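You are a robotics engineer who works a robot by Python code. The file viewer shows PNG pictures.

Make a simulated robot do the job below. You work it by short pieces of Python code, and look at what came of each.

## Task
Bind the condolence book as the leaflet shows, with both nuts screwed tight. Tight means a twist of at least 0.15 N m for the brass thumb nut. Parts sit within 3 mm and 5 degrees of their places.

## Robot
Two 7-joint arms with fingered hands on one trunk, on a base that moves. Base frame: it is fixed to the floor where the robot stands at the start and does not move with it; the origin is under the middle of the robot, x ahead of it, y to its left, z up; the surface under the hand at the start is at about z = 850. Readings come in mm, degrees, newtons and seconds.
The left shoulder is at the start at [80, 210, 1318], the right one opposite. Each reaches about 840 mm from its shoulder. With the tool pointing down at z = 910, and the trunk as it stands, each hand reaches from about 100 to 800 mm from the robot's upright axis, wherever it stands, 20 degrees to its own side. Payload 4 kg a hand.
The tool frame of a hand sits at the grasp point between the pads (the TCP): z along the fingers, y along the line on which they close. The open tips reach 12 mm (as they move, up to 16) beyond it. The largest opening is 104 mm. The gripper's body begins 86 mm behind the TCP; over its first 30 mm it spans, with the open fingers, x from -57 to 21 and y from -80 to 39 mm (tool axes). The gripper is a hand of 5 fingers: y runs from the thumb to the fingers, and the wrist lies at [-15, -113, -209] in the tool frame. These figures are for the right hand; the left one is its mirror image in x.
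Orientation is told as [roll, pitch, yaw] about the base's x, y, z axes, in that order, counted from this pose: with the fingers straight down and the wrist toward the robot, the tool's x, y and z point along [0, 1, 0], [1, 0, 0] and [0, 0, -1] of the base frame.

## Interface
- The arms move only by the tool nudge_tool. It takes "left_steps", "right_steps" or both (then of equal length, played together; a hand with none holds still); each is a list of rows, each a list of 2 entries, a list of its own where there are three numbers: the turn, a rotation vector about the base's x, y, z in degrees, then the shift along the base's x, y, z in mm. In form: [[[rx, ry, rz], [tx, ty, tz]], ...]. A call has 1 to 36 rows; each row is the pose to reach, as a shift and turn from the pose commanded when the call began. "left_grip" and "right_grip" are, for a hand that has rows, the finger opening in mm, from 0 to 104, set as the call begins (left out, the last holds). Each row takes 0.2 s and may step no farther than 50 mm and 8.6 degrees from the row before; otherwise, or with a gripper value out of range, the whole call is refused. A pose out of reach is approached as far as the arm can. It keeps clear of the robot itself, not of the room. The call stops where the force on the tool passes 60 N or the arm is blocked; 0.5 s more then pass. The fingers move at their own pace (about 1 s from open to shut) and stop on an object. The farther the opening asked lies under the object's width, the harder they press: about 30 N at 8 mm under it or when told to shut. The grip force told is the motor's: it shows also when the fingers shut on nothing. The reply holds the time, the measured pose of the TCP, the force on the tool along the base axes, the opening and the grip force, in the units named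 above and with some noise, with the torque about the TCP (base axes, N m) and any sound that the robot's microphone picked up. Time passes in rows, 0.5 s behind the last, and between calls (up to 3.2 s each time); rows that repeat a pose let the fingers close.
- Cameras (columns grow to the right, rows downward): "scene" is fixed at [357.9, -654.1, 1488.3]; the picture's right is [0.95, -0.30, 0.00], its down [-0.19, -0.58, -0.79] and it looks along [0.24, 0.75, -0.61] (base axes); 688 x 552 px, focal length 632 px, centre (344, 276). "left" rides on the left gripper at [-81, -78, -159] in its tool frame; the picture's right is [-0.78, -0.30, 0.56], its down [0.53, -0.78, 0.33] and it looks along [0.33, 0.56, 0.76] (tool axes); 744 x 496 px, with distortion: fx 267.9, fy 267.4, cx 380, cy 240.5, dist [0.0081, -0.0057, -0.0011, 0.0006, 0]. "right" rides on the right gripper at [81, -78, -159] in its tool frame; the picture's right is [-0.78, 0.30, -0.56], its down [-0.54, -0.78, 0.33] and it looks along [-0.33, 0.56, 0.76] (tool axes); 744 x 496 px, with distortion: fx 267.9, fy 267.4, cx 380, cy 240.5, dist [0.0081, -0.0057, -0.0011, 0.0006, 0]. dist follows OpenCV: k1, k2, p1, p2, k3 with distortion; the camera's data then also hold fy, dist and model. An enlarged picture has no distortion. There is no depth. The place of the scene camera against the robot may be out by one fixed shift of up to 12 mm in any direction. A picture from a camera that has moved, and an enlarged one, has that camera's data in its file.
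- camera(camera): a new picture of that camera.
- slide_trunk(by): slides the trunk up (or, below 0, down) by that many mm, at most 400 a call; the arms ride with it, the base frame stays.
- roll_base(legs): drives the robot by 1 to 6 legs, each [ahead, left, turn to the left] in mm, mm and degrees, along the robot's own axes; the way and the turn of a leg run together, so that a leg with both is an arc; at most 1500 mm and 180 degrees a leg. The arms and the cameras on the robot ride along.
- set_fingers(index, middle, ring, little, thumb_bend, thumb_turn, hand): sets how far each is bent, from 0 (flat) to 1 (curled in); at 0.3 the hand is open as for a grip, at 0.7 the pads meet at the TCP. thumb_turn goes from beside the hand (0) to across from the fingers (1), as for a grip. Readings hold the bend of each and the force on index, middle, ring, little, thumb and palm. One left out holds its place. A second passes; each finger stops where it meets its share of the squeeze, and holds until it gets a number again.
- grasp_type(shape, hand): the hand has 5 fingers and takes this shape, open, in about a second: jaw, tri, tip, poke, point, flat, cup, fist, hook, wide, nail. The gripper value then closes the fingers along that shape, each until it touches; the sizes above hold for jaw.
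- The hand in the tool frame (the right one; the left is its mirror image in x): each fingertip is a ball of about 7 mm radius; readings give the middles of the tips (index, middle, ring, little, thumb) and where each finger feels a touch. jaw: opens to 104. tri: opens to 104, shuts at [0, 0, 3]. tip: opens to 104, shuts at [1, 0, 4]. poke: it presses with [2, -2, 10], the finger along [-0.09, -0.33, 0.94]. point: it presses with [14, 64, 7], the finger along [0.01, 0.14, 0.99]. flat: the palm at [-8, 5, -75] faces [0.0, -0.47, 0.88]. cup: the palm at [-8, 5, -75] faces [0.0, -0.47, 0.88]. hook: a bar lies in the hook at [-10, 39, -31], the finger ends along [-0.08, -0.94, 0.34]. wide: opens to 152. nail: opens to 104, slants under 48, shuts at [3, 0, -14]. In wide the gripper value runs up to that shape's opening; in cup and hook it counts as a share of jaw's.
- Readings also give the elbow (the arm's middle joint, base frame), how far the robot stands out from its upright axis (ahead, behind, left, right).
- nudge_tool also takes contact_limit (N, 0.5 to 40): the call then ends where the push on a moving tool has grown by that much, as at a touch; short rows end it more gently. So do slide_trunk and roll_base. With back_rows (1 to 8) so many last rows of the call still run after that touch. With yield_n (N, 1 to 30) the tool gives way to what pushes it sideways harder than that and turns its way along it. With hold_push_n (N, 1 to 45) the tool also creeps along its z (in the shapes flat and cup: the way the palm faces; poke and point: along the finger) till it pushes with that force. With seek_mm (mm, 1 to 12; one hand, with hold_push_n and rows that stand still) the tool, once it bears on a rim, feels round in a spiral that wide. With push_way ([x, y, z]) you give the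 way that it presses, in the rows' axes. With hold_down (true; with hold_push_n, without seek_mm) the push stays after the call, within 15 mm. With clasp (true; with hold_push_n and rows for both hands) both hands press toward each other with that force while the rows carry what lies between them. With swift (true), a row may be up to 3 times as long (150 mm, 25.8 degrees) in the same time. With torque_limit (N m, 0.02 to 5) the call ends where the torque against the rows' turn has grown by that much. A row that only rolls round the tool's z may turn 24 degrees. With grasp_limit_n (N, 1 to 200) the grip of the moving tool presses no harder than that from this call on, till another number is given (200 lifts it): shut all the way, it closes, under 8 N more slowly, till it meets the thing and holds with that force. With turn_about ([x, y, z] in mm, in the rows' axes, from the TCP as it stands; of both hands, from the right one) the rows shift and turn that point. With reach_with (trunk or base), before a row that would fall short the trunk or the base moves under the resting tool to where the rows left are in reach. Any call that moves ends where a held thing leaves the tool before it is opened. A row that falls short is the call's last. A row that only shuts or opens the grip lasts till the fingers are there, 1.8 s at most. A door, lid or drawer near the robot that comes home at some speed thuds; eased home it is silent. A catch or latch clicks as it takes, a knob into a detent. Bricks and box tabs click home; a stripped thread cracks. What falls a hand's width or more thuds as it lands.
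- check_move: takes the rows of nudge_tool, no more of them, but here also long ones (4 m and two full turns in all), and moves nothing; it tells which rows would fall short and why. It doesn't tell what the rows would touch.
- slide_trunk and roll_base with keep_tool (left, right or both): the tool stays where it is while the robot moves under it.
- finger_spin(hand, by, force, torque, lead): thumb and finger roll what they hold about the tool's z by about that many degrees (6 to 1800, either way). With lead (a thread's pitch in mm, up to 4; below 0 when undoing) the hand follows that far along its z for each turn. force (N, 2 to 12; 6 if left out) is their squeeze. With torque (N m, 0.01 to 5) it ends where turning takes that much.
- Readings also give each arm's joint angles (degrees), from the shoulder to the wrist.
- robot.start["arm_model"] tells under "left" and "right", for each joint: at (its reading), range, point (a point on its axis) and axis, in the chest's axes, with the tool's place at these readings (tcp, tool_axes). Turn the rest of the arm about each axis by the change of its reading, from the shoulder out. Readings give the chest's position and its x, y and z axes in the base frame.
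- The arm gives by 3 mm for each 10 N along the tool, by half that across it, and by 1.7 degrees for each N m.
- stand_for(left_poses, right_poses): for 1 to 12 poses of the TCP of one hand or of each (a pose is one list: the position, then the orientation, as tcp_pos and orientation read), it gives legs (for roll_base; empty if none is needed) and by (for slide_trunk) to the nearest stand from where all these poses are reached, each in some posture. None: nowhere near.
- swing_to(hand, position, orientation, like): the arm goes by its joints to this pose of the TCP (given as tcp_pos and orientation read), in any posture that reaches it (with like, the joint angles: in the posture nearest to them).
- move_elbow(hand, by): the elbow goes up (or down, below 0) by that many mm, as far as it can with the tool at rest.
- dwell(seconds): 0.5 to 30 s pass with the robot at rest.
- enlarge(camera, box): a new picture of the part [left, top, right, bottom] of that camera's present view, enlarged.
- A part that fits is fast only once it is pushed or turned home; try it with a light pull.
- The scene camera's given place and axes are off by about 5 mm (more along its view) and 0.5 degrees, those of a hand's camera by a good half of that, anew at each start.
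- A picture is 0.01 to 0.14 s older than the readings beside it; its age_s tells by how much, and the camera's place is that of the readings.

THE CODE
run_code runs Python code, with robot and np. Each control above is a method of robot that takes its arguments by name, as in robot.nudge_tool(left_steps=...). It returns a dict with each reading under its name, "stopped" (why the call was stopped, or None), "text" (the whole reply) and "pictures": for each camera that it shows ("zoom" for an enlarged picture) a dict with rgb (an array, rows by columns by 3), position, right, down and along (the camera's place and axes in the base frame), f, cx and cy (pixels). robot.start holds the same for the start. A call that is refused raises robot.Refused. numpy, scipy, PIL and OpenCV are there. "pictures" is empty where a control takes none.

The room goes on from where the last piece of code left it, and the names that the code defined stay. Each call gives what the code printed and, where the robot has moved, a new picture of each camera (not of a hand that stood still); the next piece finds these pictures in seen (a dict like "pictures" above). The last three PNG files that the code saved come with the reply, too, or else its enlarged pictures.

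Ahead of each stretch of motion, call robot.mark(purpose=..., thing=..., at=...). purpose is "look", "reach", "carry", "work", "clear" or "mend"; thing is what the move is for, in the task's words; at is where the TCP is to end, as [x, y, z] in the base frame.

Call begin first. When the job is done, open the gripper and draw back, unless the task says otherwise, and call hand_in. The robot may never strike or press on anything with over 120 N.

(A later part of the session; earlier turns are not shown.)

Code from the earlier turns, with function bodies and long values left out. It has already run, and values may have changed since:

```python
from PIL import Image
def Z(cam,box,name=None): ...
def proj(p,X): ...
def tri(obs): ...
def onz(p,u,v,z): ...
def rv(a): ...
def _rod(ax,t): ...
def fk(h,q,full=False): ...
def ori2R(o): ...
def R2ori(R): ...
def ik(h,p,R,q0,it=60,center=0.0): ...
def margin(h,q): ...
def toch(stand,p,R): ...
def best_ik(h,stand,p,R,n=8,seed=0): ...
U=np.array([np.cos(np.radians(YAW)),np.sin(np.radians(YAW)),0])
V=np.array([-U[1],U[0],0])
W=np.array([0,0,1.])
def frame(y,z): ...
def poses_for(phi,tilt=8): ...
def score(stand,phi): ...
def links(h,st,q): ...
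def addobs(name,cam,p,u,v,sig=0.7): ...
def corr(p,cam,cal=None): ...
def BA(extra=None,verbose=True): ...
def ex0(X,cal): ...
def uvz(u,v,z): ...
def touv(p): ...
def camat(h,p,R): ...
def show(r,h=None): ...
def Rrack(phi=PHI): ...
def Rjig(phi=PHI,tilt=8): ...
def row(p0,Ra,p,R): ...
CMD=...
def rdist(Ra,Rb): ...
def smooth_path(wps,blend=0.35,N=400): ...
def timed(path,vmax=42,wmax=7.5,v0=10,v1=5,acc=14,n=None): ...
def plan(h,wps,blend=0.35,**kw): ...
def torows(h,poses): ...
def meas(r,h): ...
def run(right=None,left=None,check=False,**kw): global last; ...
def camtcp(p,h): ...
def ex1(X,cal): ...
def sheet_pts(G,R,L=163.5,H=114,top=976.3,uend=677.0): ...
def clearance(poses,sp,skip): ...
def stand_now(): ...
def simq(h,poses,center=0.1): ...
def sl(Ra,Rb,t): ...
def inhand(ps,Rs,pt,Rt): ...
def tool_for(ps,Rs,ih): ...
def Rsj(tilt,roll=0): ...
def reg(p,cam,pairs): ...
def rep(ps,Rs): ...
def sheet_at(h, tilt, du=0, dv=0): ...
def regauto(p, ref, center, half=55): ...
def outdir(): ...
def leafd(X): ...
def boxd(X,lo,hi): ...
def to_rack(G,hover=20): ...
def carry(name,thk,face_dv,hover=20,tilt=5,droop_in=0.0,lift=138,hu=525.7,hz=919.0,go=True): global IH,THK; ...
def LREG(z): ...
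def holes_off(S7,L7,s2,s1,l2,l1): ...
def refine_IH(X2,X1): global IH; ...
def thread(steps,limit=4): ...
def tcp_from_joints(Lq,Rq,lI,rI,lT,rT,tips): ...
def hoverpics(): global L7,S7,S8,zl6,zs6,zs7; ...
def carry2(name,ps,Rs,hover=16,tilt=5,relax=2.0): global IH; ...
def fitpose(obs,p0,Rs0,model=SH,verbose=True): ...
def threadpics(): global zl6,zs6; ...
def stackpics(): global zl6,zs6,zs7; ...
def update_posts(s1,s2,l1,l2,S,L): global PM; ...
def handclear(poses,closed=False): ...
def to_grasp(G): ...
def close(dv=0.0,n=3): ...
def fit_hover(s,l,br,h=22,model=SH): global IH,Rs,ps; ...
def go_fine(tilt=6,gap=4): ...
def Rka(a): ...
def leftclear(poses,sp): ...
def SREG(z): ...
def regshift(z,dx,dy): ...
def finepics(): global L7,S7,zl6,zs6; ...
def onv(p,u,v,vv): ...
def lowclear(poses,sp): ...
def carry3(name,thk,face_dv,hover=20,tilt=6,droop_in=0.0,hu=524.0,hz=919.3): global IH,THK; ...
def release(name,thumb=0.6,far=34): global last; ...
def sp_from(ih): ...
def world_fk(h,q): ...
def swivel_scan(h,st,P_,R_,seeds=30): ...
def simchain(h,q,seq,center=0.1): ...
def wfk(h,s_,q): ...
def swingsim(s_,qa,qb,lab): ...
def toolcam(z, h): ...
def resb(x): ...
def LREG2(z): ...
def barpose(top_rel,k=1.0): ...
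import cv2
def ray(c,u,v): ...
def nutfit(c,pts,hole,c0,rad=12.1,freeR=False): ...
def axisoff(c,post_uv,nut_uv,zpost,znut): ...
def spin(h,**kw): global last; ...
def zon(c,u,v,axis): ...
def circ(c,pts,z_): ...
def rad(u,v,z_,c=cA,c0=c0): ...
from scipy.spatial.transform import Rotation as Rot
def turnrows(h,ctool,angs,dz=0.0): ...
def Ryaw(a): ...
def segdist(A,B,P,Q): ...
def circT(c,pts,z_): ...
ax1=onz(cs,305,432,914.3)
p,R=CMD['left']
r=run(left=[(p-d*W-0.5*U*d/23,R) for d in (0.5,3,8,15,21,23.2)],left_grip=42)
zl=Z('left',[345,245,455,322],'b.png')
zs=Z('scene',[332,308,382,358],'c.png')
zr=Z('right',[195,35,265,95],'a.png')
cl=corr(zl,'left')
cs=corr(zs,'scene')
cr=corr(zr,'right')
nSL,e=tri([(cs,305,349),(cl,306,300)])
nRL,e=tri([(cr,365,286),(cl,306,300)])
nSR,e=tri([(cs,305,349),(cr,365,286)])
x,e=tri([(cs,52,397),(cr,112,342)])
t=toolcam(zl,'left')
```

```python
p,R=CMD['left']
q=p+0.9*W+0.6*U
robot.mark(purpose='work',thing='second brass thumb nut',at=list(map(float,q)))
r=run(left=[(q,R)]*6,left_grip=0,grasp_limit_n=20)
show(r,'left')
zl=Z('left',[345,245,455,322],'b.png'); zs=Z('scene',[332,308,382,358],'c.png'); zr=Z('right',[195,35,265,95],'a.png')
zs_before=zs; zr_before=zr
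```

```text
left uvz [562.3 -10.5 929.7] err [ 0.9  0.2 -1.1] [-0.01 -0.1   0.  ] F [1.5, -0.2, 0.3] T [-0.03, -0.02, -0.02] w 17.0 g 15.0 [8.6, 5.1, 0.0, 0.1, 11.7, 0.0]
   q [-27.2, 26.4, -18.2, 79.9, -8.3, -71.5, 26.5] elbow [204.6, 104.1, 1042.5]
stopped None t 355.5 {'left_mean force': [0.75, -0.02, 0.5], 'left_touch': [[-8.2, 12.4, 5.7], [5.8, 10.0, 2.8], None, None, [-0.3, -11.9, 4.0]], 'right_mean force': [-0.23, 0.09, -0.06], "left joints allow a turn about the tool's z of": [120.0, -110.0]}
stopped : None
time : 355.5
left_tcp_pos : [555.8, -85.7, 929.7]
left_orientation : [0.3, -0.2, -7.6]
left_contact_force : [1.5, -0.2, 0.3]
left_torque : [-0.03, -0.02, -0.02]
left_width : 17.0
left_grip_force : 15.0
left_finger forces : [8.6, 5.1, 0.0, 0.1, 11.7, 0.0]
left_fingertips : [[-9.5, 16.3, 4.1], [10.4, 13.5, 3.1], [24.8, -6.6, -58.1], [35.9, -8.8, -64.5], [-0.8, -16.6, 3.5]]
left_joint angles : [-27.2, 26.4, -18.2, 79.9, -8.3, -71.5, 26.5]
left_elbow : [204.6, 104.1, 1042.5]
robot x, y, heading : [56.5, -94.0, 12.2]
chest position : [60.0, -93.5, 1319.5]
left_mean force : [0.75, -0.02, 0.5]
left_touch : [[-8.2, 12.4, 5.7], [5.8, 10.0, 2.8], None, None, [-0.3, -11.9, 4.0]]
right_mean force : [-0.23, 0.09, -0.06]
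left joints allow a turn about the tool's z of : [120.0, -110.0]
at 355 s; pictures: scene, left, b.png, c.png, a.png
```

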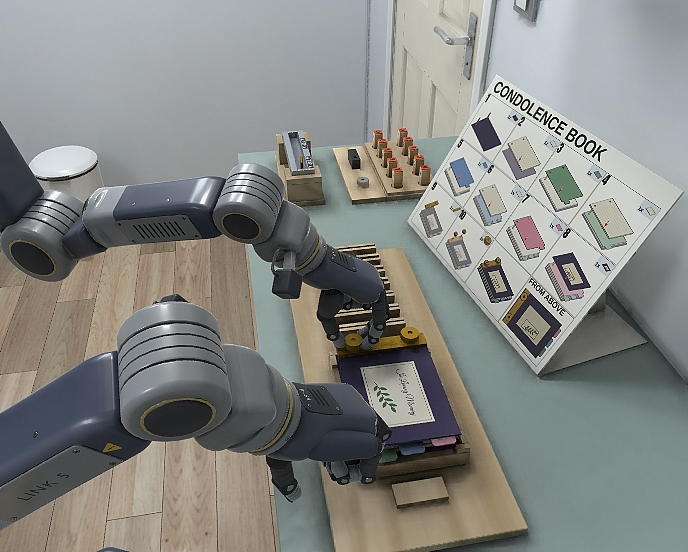

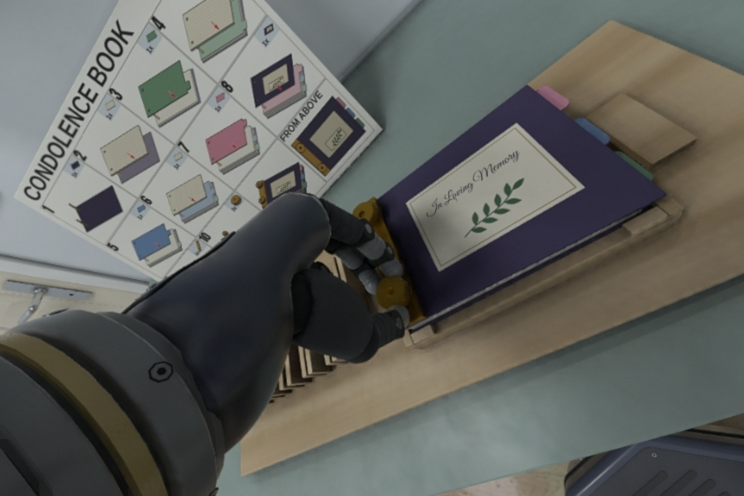

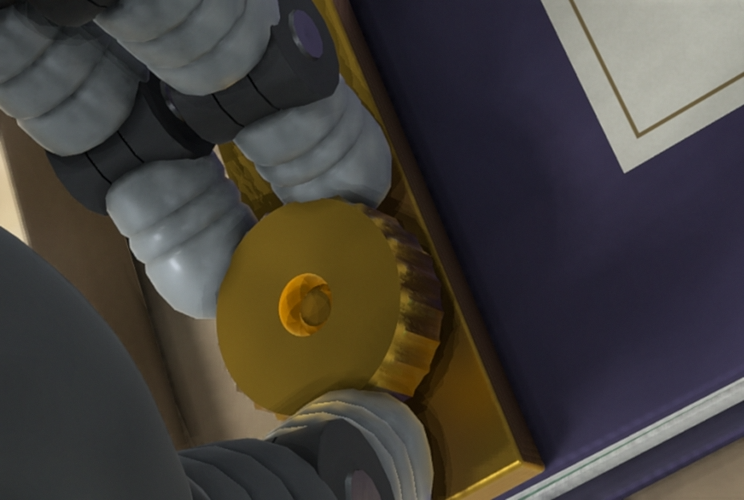

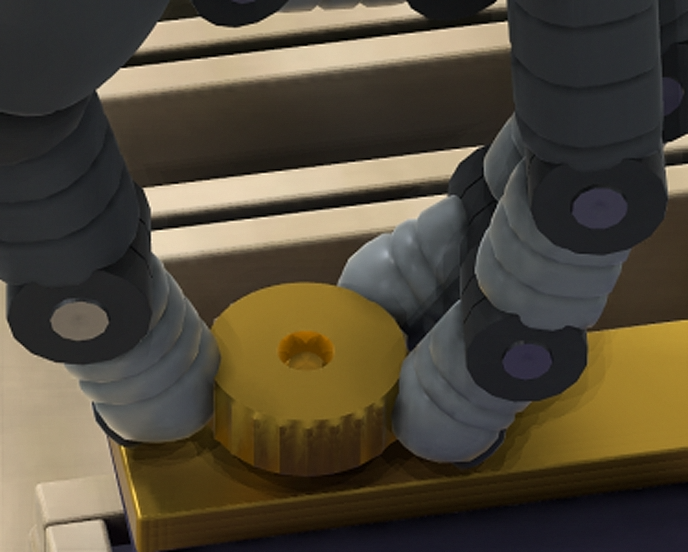

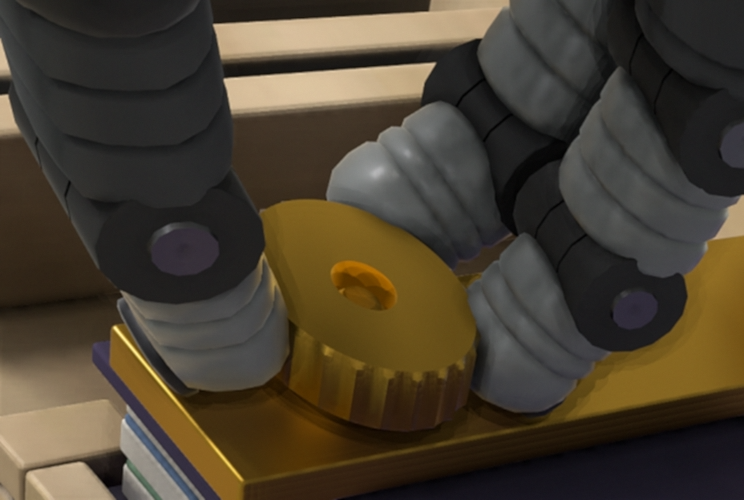

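```python
rows=turnrows('left',(-1.0,-0.5),[-2.5*k for k in range(1,19)],dz=1.5)
r=run(left=rows,torque_limit=0.21)
show(r,'left')
zl=Z('left',[345,245,455,322],'b.png'); zs=Z('scene',[332,308,382,358],'c.png'); zr=Z('right',[195,35,265,95],'a.png')
```

```text
left uvz [565.6  -8.6 930.1] err [ 3.6  2.7 -0.5] [-0.02 -0.14  0.2 ] F [5.0, 2.6, 0.3] T [0.0, -0.06, 0.11] w 13.9 g 19.9 [16.0, 0.8, 0.1, 0.0, 15.5, 0.0]
   q [-15.4, 31.1, -19.3, 73.7, 28.5, -70.5, -31.3] elbow [229.4, 124.7, 1053.3]
stopped None t 361.9 {'left_touch': [[-9.1, 12.2, 4.9], [3.3, 4.2, 1.4], None, None, [-1.0, -9.3, 2.2]], "left joints allow a turn about the tool's z of": [80.0, -150.0]}
stopped : None
time : 361.9
left_tcp_pos : [559.3, -84.3, 930.1]
left_orientation : [0.4, -0.2, -52.4]
left_contact_force : [5.0, 2.6, 0.3]
left_torque : [0.0, -0.06, 0.11]
left_width : 13.9
left_grip_force : 19.9
left_finger forces : [16.0, 0.8, 0.1, 0.0, 15.5, 0.0]
left_fingertips : [[-7.7, 16.8, 3.7], [9.4, 7.9, 1.4], [25.3, -3.9, -65.8], [37.3, -6.5, -69.4], [1.4, -14.4, 2.0]]
left_joint angles : [-15.4, 31.1, -19.3, 73.7, 28.5, -70.5, -31.3]
left_elbow : [229.4, 124.7, 1053.3]
robot x, y, heading : [56.5, -94.0, 12.2]
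chest position : [62.0, -93.0, 1318.7]
left_touch : [[-9.1, 12.2, 4.9], [3.3, 4.2, 1.4], None, None, [-1.0, -9.3, 2.2]]
left joints allow a turn about the tool's z of : [80.0, -150.0]
at 362 s; pictures: scene, left, b.png, c.png, a.png
```

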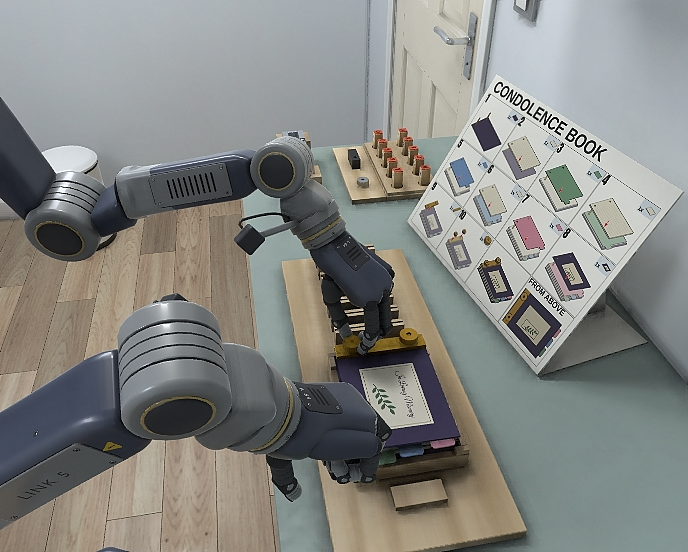

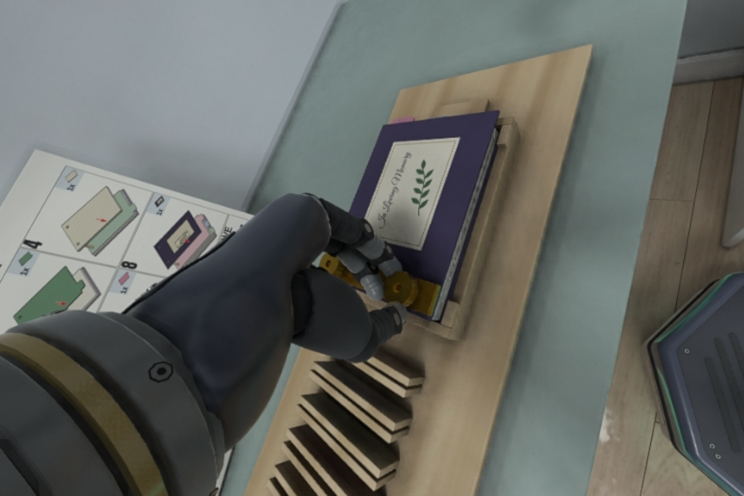

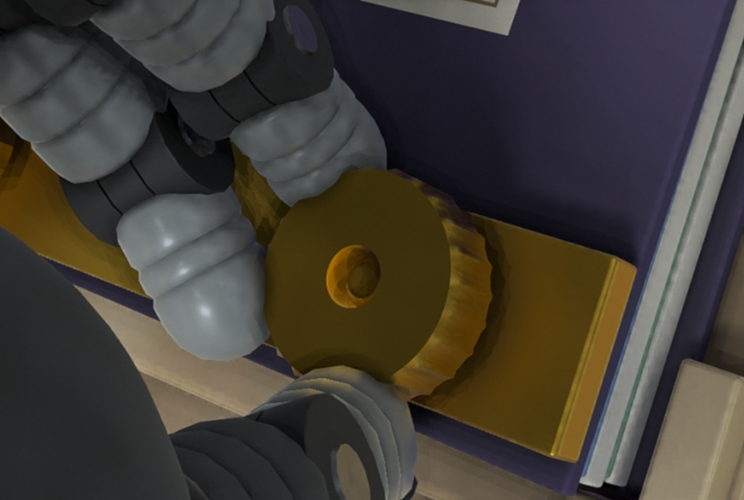

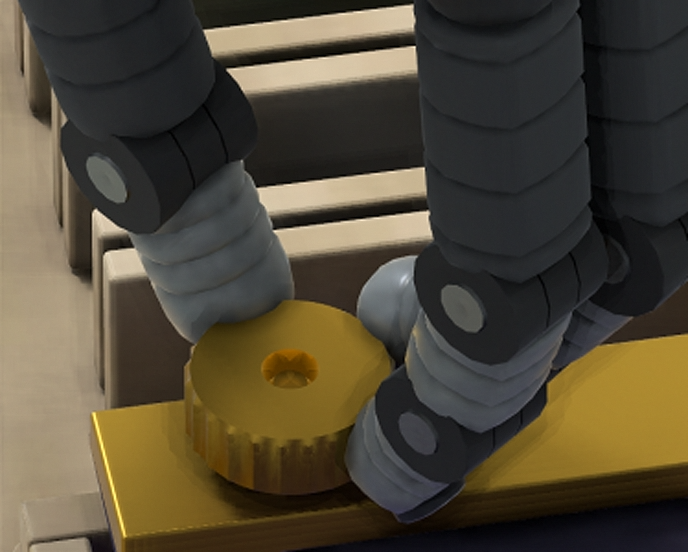

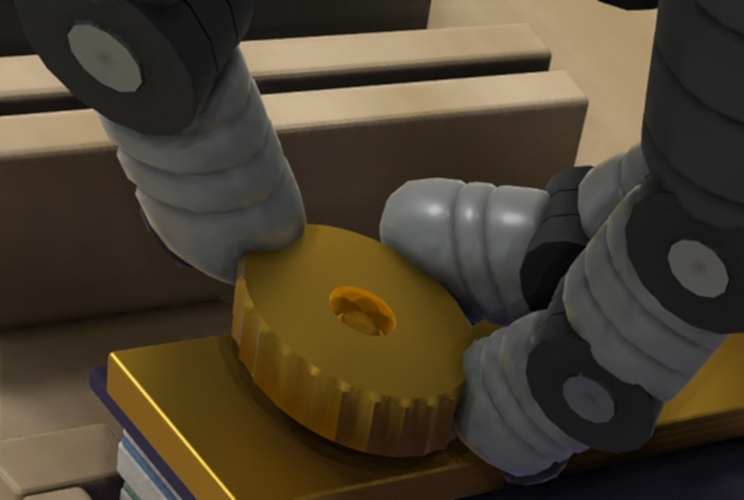

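```python
t=toolcam(zl,'left'); print('nut in tool',[onz(t,353,276,z_).round(1) for z_ in (0,1,2)])
cs=corr(zs,'scene'); print('nut',touv(onz(cs,289,368,927.9)))
def knurl(z,cx,cy,name):
    c=corr(z,'scene'); C=onz(c,cx,cy,927.9); g=z['rgb'].astype(float).sum(2)
    th=np.radians(np.arange(-150,-40,0.5)); pts=np.array([C+12.2*(np.cos(a)*U+np.sin(a)*V)-4.5*W for a in th])
    uv=np.array([proj(c,X)[0] for X in pts])
    from scipy.ndimage import map_coordinates
    return np.degrees(th),np.mean([map_coordinates(g,[uv[:,1]+d,uv[:,0]],order=1) for d in (-8,-4,0,4,8)],0)
a,k0=knurl(zs_before,305,349,'0'); a,k1=knurl(zs,289,368,'1')
im=np.vstack([np.tile(k0,(40,1)),np.tile(k1,(40,1))]); im=np.clip(im/im.max()*255,0,255).astype(np.uint8)
Image.fromarray(cv2.resize(im,None,fx=3,fy=2)).save('a.png')
RH=Ryaw(45); hold=uvz(625,-148,940)
rowsR=plan('right',[(uvz(590,-175,975),sl(CMD['right'][1],RH,0.8)),(hold,RH)])
pl,Rl=CMD['left']
res=run(right=rowsR,check=True)
for x in simq('right',rowsR)[-1:]: print(x)
def pts(h,p,R):
    s=1 if h=='right' else -1
    return np.array([p+R@np.array([s*x,y,z]) for x,y,z in [(81,-78,-159),(-15,-113,-209),(10,45,-40),(-40,45,-45),(10,35,-90),(-40,35,-90),(5,-50,-50),(0,0,0),(-10,-30,-130)]])
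for da in (0,-20,-40):
    A=pts('left',pl,Rot.from_rotvec(np.radians(da)*W).as_matrix()@Rl)
    print(da,[round(np.linalg.norm(A[:,None]-pts('right',p_,R_)[None],axis=2).min()) for p_,R_ in rowsR+[(hold-19*W,RH)]])
```

```text
nut in tool [array([-6.7, -1.4,  0. ]), array([-6.3, -0.9,  1. ]), array([-5.9, -0.4,  2. ])]
nut [558.8  -15.45 927.9 ]
7 rows every row is in reach
right fingertips at the last pose, as now bent (base frame): [[620.0, -202.0, 933.0], [630.0, -216.0, 933.0], [609.0, -253.0, 993.0], [615.0, -263.0, 999.0], [573.0, -248.0, 934.0]]
([-22, 22, 50, 94, 12, -86, -53], 0, [257.0, -213.0, 1036.0])
0 [181, 158, 130, 108, 93, 88, 87, 87]
-20 [175, 153, 127, 108, 96, 85, 81, 82]
-40 [173, 153, 130, 103, 82, 74, 72, 73]
at 362 s; pictures: scene, a.png
```

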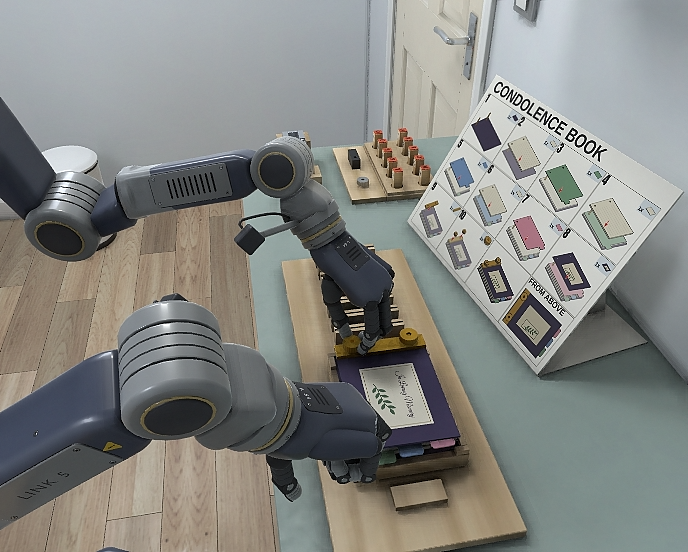

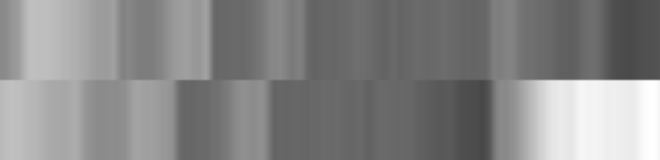

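```python
pl,Rl=CMD['left']
ql=pl+Rl@np.array([-4.0,0,0])
rowsL=[(pl,Rl),(pl+(ql-pl)*0.3,Rl),(pl+(ql-pl)*0.7,Rl)]+[(ql,Rl)]*(len(rowsR)-3)
robot.mark(purpose='mend',thing='second brass thumb nut (steady the book with the other hand)',at=list(map(float,uvz(625,-148,923))))
r=run(right=rowsR,left=rowsL,right_grip=4,left_grip=36,grasp_limit_n=30)
show(r,'left')
zl=Z('left',[345,245,455,322],'b.png'); zr=Z('right',[170,50,290,150],'a.png')
```

```text
right uvz [ 624.4 -146.6  938.1] err [-0.6  1.4 -1.9] [0.08 0.06 0.1 ] F [0.1, -0.1, 0.5] T [0.01, 0.02, 0.01] w 8.0 g 8.7 [0.1, 0.1, 0.1, 0.0, 0.1, 0.1]
   q [-21.5, 21.2, 48.4, 94.5, 13.4, -85.6, -51.7] elbow [251.3, -214.9, 1036.8]
left uvz [558.  -12.9 930.1] err [-1.2  1.3 -0.5] [ 0.04  0.28 -0.2 ] F [-0.2, -0.4, 0.1] T [0.0, 0.01, -0.01] w 37.7 g 0.0 [0.1, 0.0, 0.0, 0.1, 0.0, 0.0]
   q [-15.8, 30.6, -19.6, 74.4, 28.2, -70.9, -30.7] elbow [227.9, 127.0, 1053.3]
stopped None t 364.6 {"left joints allow a turn about the tool's z of": [80.0, -150.0], "right joints allow a turn about the tool's z of": [220.0, -160.0]}
stopped : None
time : 364.6
left_tcp_pos : [551.2, -87.5, 930.1]
left_orientation : [0.1, 0.1, -52.8]
left_contact_force : [-0.2, -0.4, 0.1]
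left_torque : [0.0, 0.01, -0.01]
left_width : 37.7
left_grip_force : 0.0
left_finger forces : [0.1, 0.0, 0.0, 0.1, 0.0, 0.0]
left_fingertips : [[-7.5, 24.6, 4.3], [9.1, 25.0, 3.9], [25.2, -6.0, -55.8], [36.8, -7.8, -63.3], [0.2, -26.5, 2.9]]
left_joint angles : [-15.8, 30.6, -19.6, 74.4, 28.2, -70.9, -30.7]
left_elbow : [227.9, 127.0, 1053.3]
robot x, y, heading : [56.5, -94.1, 12.2]
chest position : [61.3, -92.9, 1319.2]
left joints allow a turn about the tool's z of : [80.0, -150.0]
right joints allow a turn about the tool's z of : [220.0, -160.0]
at 365 s; pictures: scene, right, left, b.png, a.png
```

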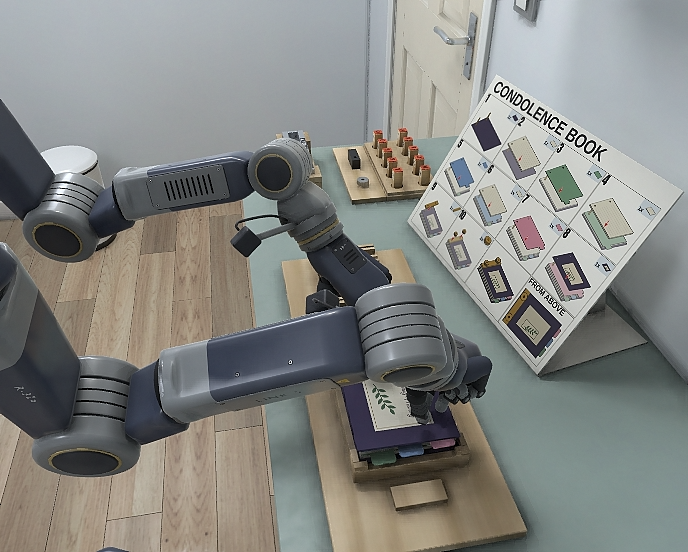

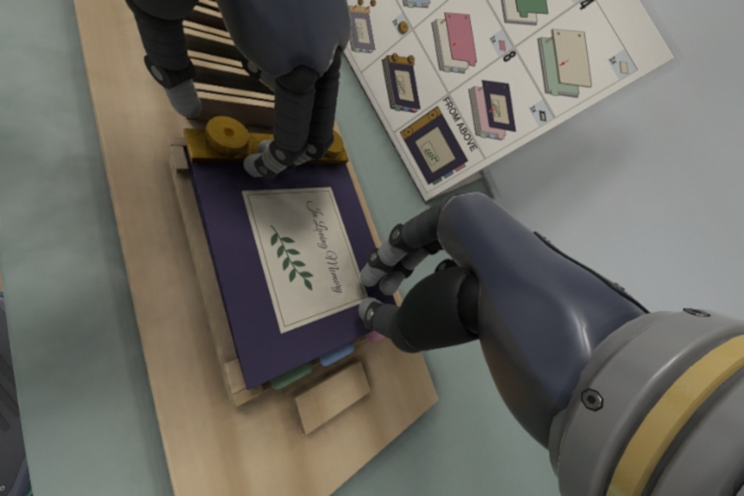

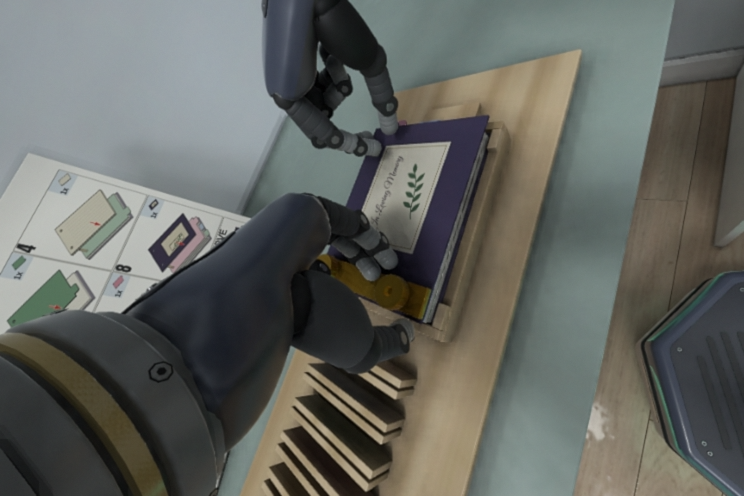

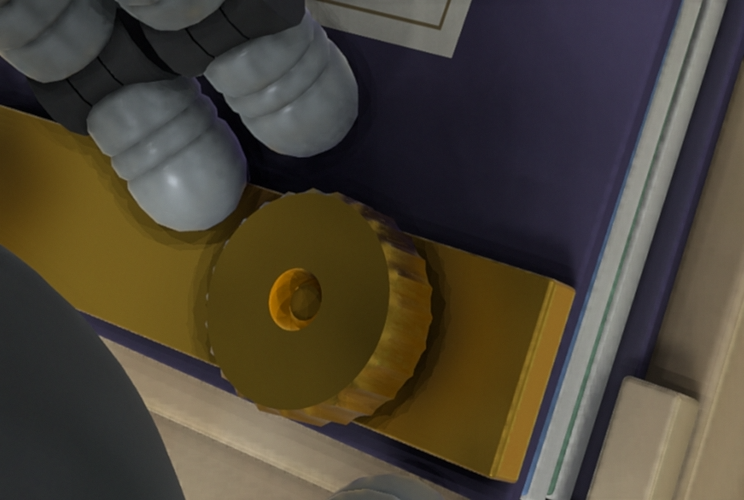

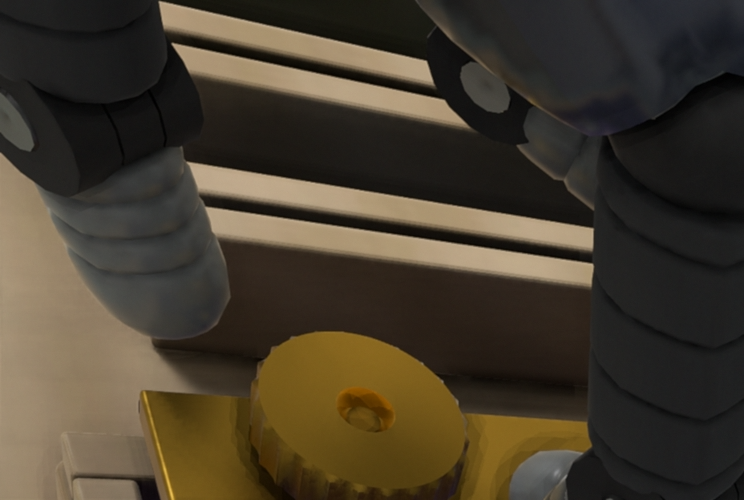

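```python
p,R=CMD['right']
robot.mark(purpose='work',thing='hold the book down',at=list(map(float,uvz(625,-148,923))))
r=run(right=[(p-d*W,R) for d in (5,10,12,12,12,12,12)],hold_push_n=18,hold_down=True)
show(r,'right')
zl=Z('left',[345,245,455,322],'b.png'); zr=Z('right',[170,70,290,170],'a.png')
t=toolcam(zl,'left')
```

```text
right uvz [ 624.8 -144.7  922.8] err [-0.2  3.3 -5.2] [ 0.22 -0.46 -0.1 ] F [0.2, -0.3, 17.7] T [-0.06, 0.18, 0.0] w 4.5 g 0.1 [0.5, 0.4, 0.1, 0.0, 16.6, 0.0]
   q [-21.6, 19.8, 48.4, 92.5, 14.6, -82.4, -52.3] elbow [248.5, -217.1, 1032.7]
stopped None t 366.5 {'left_mean force': [0.08, -0.14, 0.19], 'right_mean force': [-1.31, -0.82, 19.62], 'right_still pressing with': 18, 'right_touch': [[4.6, 11.9, 12.1], [-13.3, 6.3, 12.5], None, None, [4.0, -11.1, 11.4]], "right joints allow a turn about the tool's z of": [210.0, -160.0]}
stopped : None
time : 366.5
right_tcp_pos : [599.8, -227.1, 922.8]
right_orientation : [-0.1, -0.5, 37.2]
right_contact_force : [0.2, -0.3, 17.7]
right_torque : [-0.06, 0.18, 0.0]
right_width : 4.5
right_grip_force : 0.1
right_finger forces : [0.5, 0.4, 0.1, 0.0, 16.6, 0.0]
right_fingertips : [[8.9, 9.7, 3.8], [-8.9, 8.8, 3.4], [-24.5, -6.8, -55.4], [-37.1, -7.7, -62.1], [0.4, -8.4, 3.0]]
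right_joint angles : [-21.6, 19.8, 48.4, 92.5, 14.6, -82.4, -52.3]
right_elbow : [248.5, -217.1, 1032.7]
robot x, y, heading : [56.5, -94.0, 12.2]
chest position : [59.6, -93.2, 1319.8]
left_mean force : [0.08, -0.14, 0.19]
right_mean force : [-1.31, -0.82, 19.62]
right_still pressing with : 18
right_touch : [[4.6, 11.9, 12.1], [-13.3, 6.3, 12.5], None, None, [4.0, -11.1, 11.4]]
right joints allow a turn about the tool's z of : [210.0, -160.0]
at 366 s; pictures: scene, right, b.png, a.png
```

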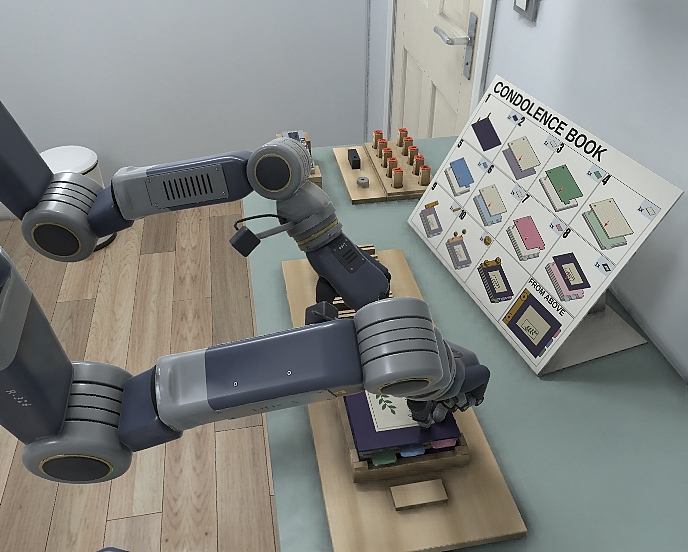

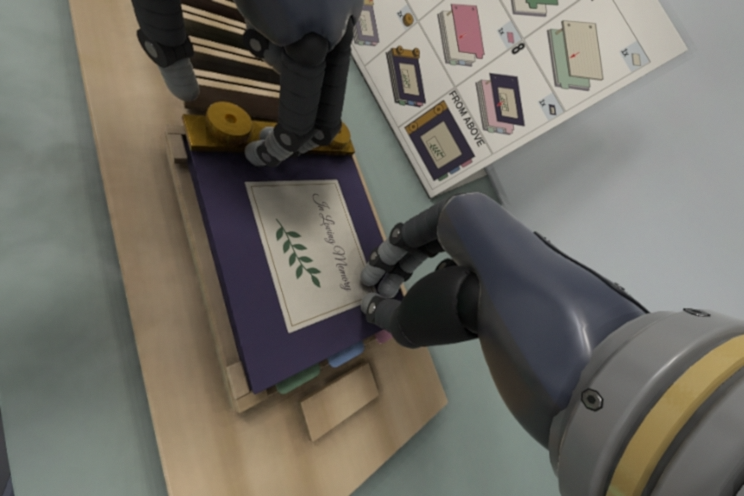

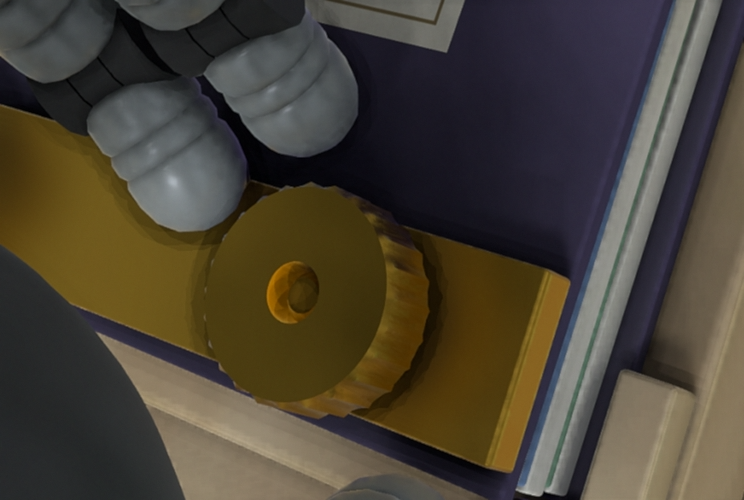

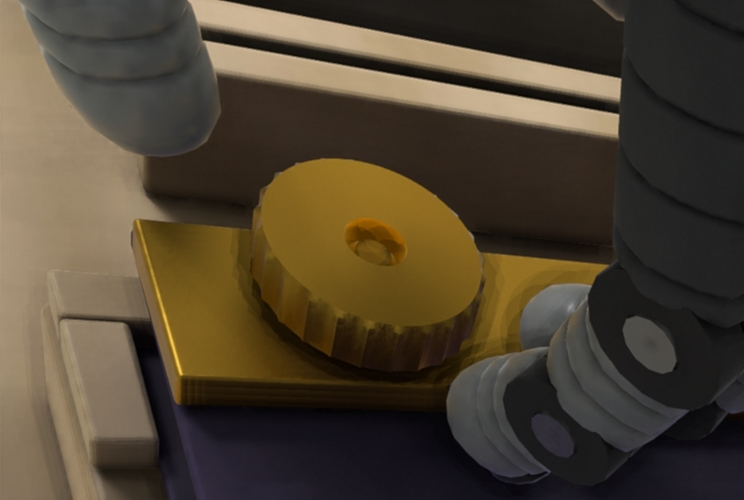

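```python
print([onz(t,293,292,z_).round(1) for z_ in (0,1)], onz(t,302,98,4.3),onz(t,186,171,3.9))
p,R=CMD['left']
q=p-0.6*W+R@np.array([0,0.5,0])
robot.mark(purpose='work',thing='second brass thumb nut',at=list(map(float,q)))
r=run(left=[(q,R)]*7,left_grip=0,grasp_limit_n=32)
show(r,'left'); print(r['right_contact_force'],r.get('right_still pressing with'))
zl=Z('left',[345,245,455,322],'b.png'); zr=Z('right',[170,70,290,170],'a.png'); zr_before=zr; zl_before=zl
```

```text
[array([0.7, 0.6, 0. ]), array([1.2, 1.1, 1. ])] [-6.78 23.5   4.3 ] [10.7  23.55  3.9 ]
left uvz [558.2 -14.6 928.4] err [-1.3 -0.1 -1.6] [ 0.04  0.28 -0.2 ] F [-2.3, -0.7, -0.7] T [0.0, 0.0, -0.04] w 15.4 g 30.2 [15.5, 10.0, 0.1, 0.0, 27.1, 0.0]
   q [-15.9, 30.8, -19.6, 73.9, 28.3, -70.7, -30.8] elbow [230.8, 125.5, 1053.0]
stopped None t 369.3 {'left_mean force': [-0.17, -0.34, 0.1], 'left_touch': [[-6.5, 13.3, 3.8], [9.8, 9.9, 2.7], None, None, [0.8, -9.8, 2.4]], 'right_mean force': [0.82, 0.56, 18.77], 'right_still pressing with': 18, 'right_touch': [None, None, None, None, [4.1, -12.8, 12.6]], "left joints allow a turn about the tool's z of": [80.0, -150.0]}
stopped : None
time : 369.3
left_tcp_pos : [551.2, -89.3, 928.4]
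left_orientation : [0.1, 0.1, -52.8]
left_contact_force : [-2.3, -0.7, -0.7]
left_torque : [0.0, 0.0, -0.04]
left_width : 15.4
left_grip_force : 30.2
left_finger forces : [15.5, 10.0, 0.1, 0.0, 27.1, 0.0]
left_fingertips : [[-8.5, 16.0, 4.0], [12.9, 12.7, 3.0], [25.6, -4.2, -66.2], [37.6, -6.4, -71.1], [0.3, -13.6, 2.4]]
left_joint angles : [-15.9, 30.8, -19.6, 73.9, 28.3, -70.7, -30.8]
left_elbow : [230.8, 125.5, 1053.0]
robot x, y, heading : [56.5, -94.0, 12.2]
chest position : [59.3, -93.0, 1319.8]
left_mean force : [-0.17, -0.34, 0.1]
left_touch : [[-6.5, 13.3, 3.8], [9.8, 9.9, 2.7], None, None, [0.8, -9.8, 2.4]]
right_mean force : [0.82, 0.56, 18.77]
right_still pressing with : 18
right_touch : [None, None, None, None, [4.1, -12.8, 12.6]]
left joints allow a turn about the tool's z of : [80.0, -150.0]
[1.5, 0.9, 20.5] 18
at 369 s; pictures: scene, right, left, b.png, a.png
```

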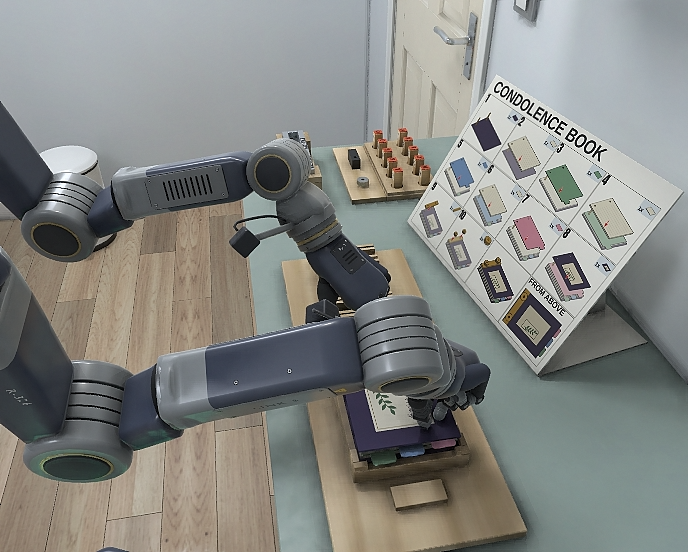

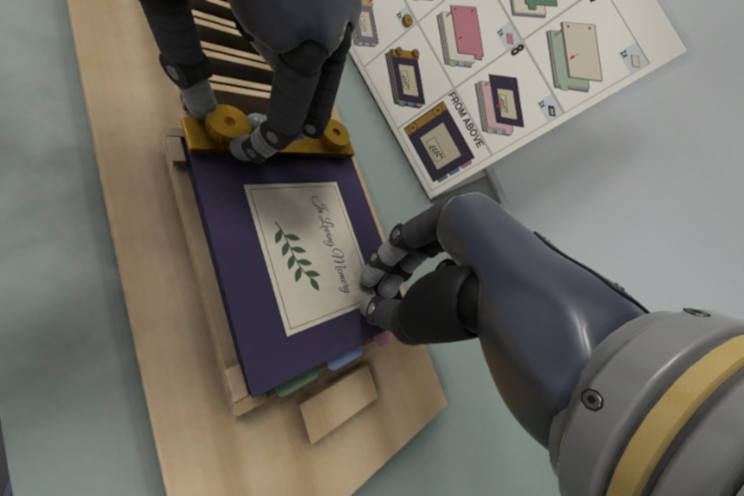

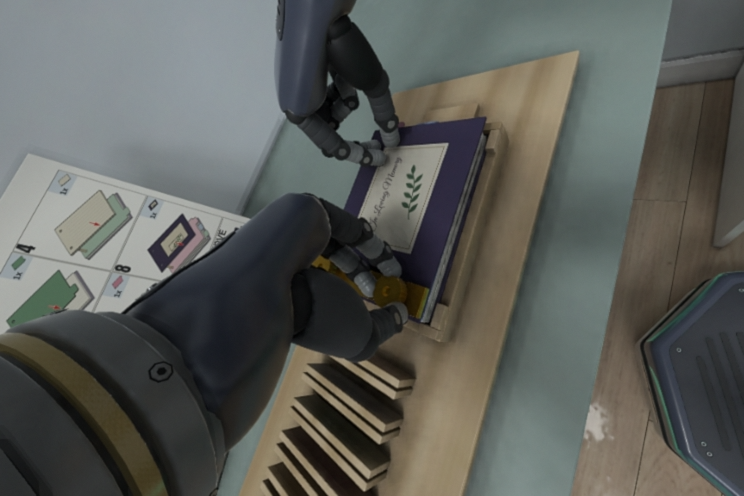

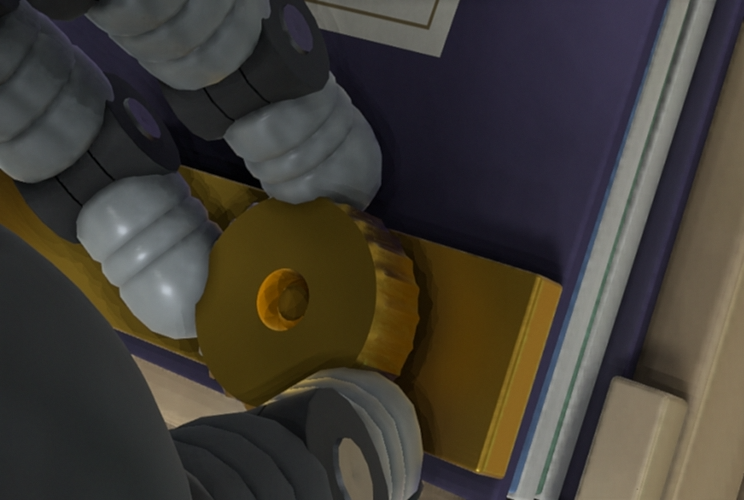

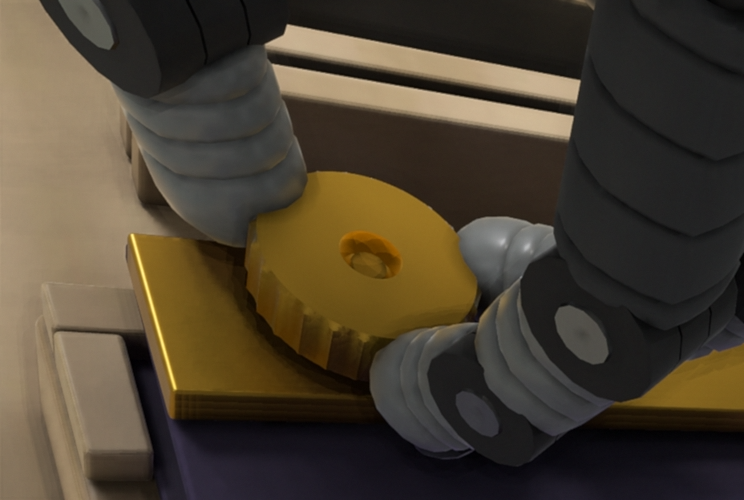

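```python
rows=turnrows('left',(0.6,0.8),[-3*k for k in range(1,13)],dz=1.5)
r=run(left=rows,torque_limit=0.23)
show(r,'left'); print(r['right_contact_force'],r['right_torque'],r.get('right_still pressing with'))
zl=Z('left',[345,245,455,322],'b.png'); zr=Z('right',[170,70,290,170],'a.png')
```

```text
left uvz [564.  -18.5 930.4] err [ 4.2 -4.5  0.6] [-0.55 -0.56  8.8 ] F [3.7, -10.7, -0.5] T [0.03, 0.02, 0.1] w 12.1 g 29.5 [9.6, 0.0, 0.1, 0.0, 0.0, 0.0]
   q [-14.0, 39.9, -20.3, 60.1, 45.6, -78.3, -61.6] elbow [272.4, 127.5, 1077.8]
stopped stopped in row 10 (left hand): the torque grew by the amount asked; the commanded pose is now the measured one t 372.9 {'left_touch': [[-7.3, 6.6, 2.4], None, None, None, None], 'right_still pressing with': 18, 'right_touch': [[6.4, 10.5, 11.1], None, None, None, [4.7, -10.3, 10.7]], "left joints allow a turn about the tool's z of": [50.0, -180.0], 'stopped in row 10 (left hand)': 'the torque grew by the amount asked; the commanded pose is now the measured one'}
stopped : stopped in row 10 (left hand): the torque grew by the amount asked; the commanded pose is now the measured one
time : 372.9
left_tcp_pos : [556.4, -93.9, 930.4]
left_orientation : [0.8, -0.7, -79.8]
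left_contact_force : [3.7, -10.7, -0.5]
left_torque : [0.03, 0.02, 0.1]
left_width : 12.1
left_grip_force : 29.5
left_finger forces : [9.6, 0.0, 0.1, 0.0, 0.0, 0.0]
left_fingertips : [[-9.9, 9.4, 2.0], [8.4, 10.4, 2.9], [25.6, -4.2, -66.2], [37.6, -6.4, -71.1], [9.1, 4.7, -5.9]]
left_joint angles : [-14.0, 39.9, -20.3, 60.1, 45.6, -78.3, -61.6]
left_elbow : [272.4, 127.5, 1077.8]
robot x, y, heading : [56.5, -94.2, 12.1]
chest position : [60.5, -95.2, 1320.5]
left_touch : [[-7.3, 6.6, 2.4], None, None, None, None]
right_still pressing with : 18
right_touch : [[6.4, 10.5, 11.1], None, None, None, [4.7, -10.3, 10.7]]
left joints allow a turn about the tool's z of : [50.0, -180.0]
stopped in row 10 (left hand) : the torque grew by the amount asked; the commanded pose is now the measured one
[-1.5, 2.1, 18.1] [0.02, 0.17, 0.04] 18
at 373 s; pictures: scene, right, left, b.png, a.png
```

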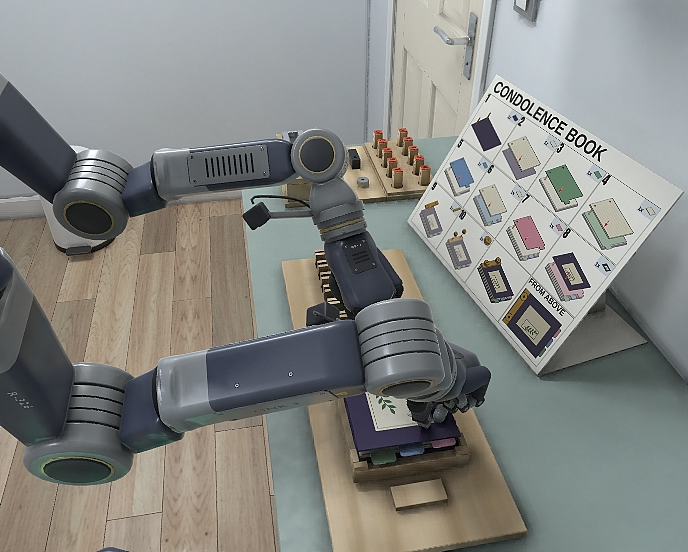

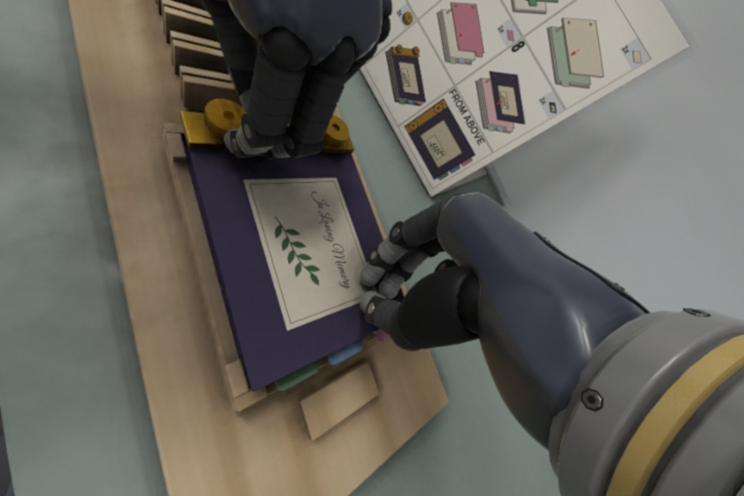

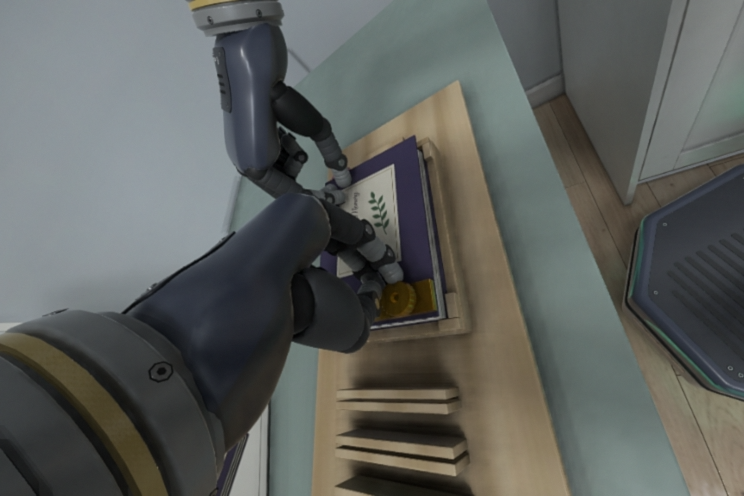

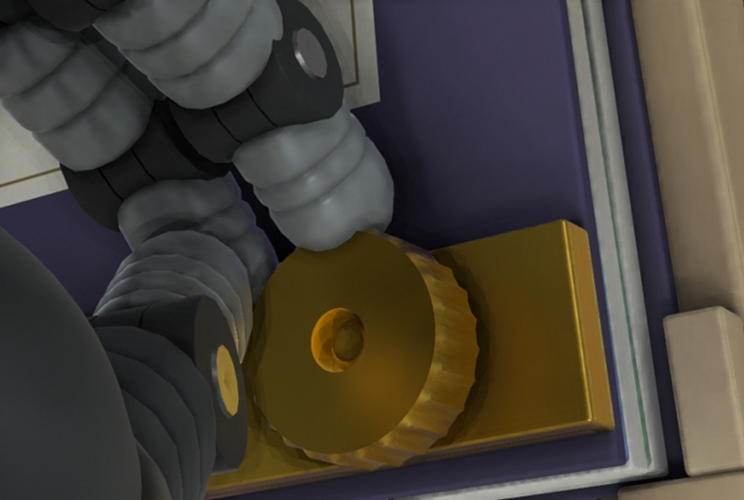

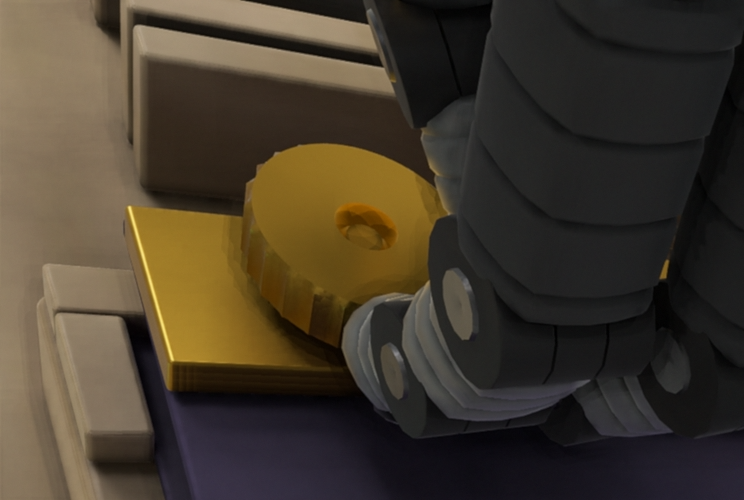

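```python
from scipy.ndimage import map_coordinates
def unwrap(z,cam,cx,cy,a0,a1,zt=927.9,rr=12.2):
    c=corr(z,cam); C=onz(c,cx,cy,zt); g=z['rgb'].astype(float)
    th=np.radians(np.arange(a0,a1,0.25)); out=[]
    for h in np.arange(-1,10,0.125):
        pts=C+rr*(np.cos(th)[:,None]*U+np.sin(th)[:,None]*V)-h*W
        uv=proj(c,pts)
        out.append(np.stack([map_coordinates(g[...,k],[uv[:,1],uv[:,0]],order=1) for k in range(3)],-1))
    return np.array(out)
ims=[unwrap(zr_before,'right',371,255,-230,-60),unwrap(zr,'right',366,228,-230,-60),unwrap(zl_before,'left',283,300,-230,-60),unwrap(zl,'left',338,340,-230,-60)]
im=np.vstack(ims); im=np.clip((im/255)**0.7*300,0,255).astype(np.uint8).copy()
for a in range(-225,-60,15): cv2.line(im,(int((a+230)*4),0),(int((a+230)*4),6),(255,255,255),1)
Image.fromarray(im).save('c.png')
```

```text
at 373 s; pictures: c.png
```

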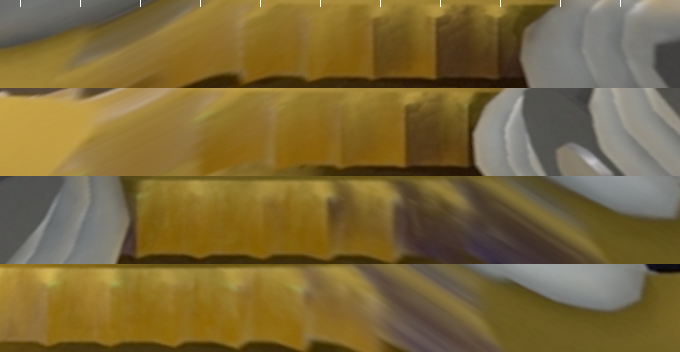

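```python
robot.mark(purpose='mend',thing='second brass thumb nut',at=list(map(float,CMD['left'][0])))
r=robot.set_fingers(index=0.55,middle=0.55,hand='left'); last=r
show(r,'left'); print(r['left_bend'],r.get('right_still pressing with'))
zl=Z('left',[345,245,455,322],'b.png'); zr=Z('right',[170,70,290,170],'a.png')
```

```text
stopped : None
time : 374.7
left_tcp_pos : [554.3, -86.8, 928.3]
left_orientation : [0.4, -0.5, -79.9]
left_contact_force : [0.2, -0.8, 0.3]
left_torque : [-0.02, 0.01, 0.0]
left_width : 3.6
left_grip_force : 0.1
left_finger forces : [0.0, 0.1, 0.0, 0.0, 0.0, 0.0]
left_fingertips : [[-6.3, 27.0, 4.0], [10.7, 26.8, 3.8], [25.6, -4.2, -66.2], [37.6, -6.4, -71.1], [-3.1, 20.7, -14.5]]
left_joint angles : [-13.9, 40.1, -20.3, 59.8, 45.4, -78.8, -61.7]
left_elbow : [270.4, 130.4, 1078.7]
robot x, y, heading : [56.5, -94.0, 12.2]
chest position : [58.8, -92.3, 1319.6]
left_mean force : [0.56, -1.85, -0.21]
right_mean force : [-0.1, 1.0, 17.86]
right_still pressing with : 18
right_touch : [None, None, None, None, [2.6, -12.2, 12.3]]
[0.55, 0.55, 1.0, 1.0, 0.84, 1.0] 18
at 375 s; pictures: scene, right, left, b.png, a.png
```

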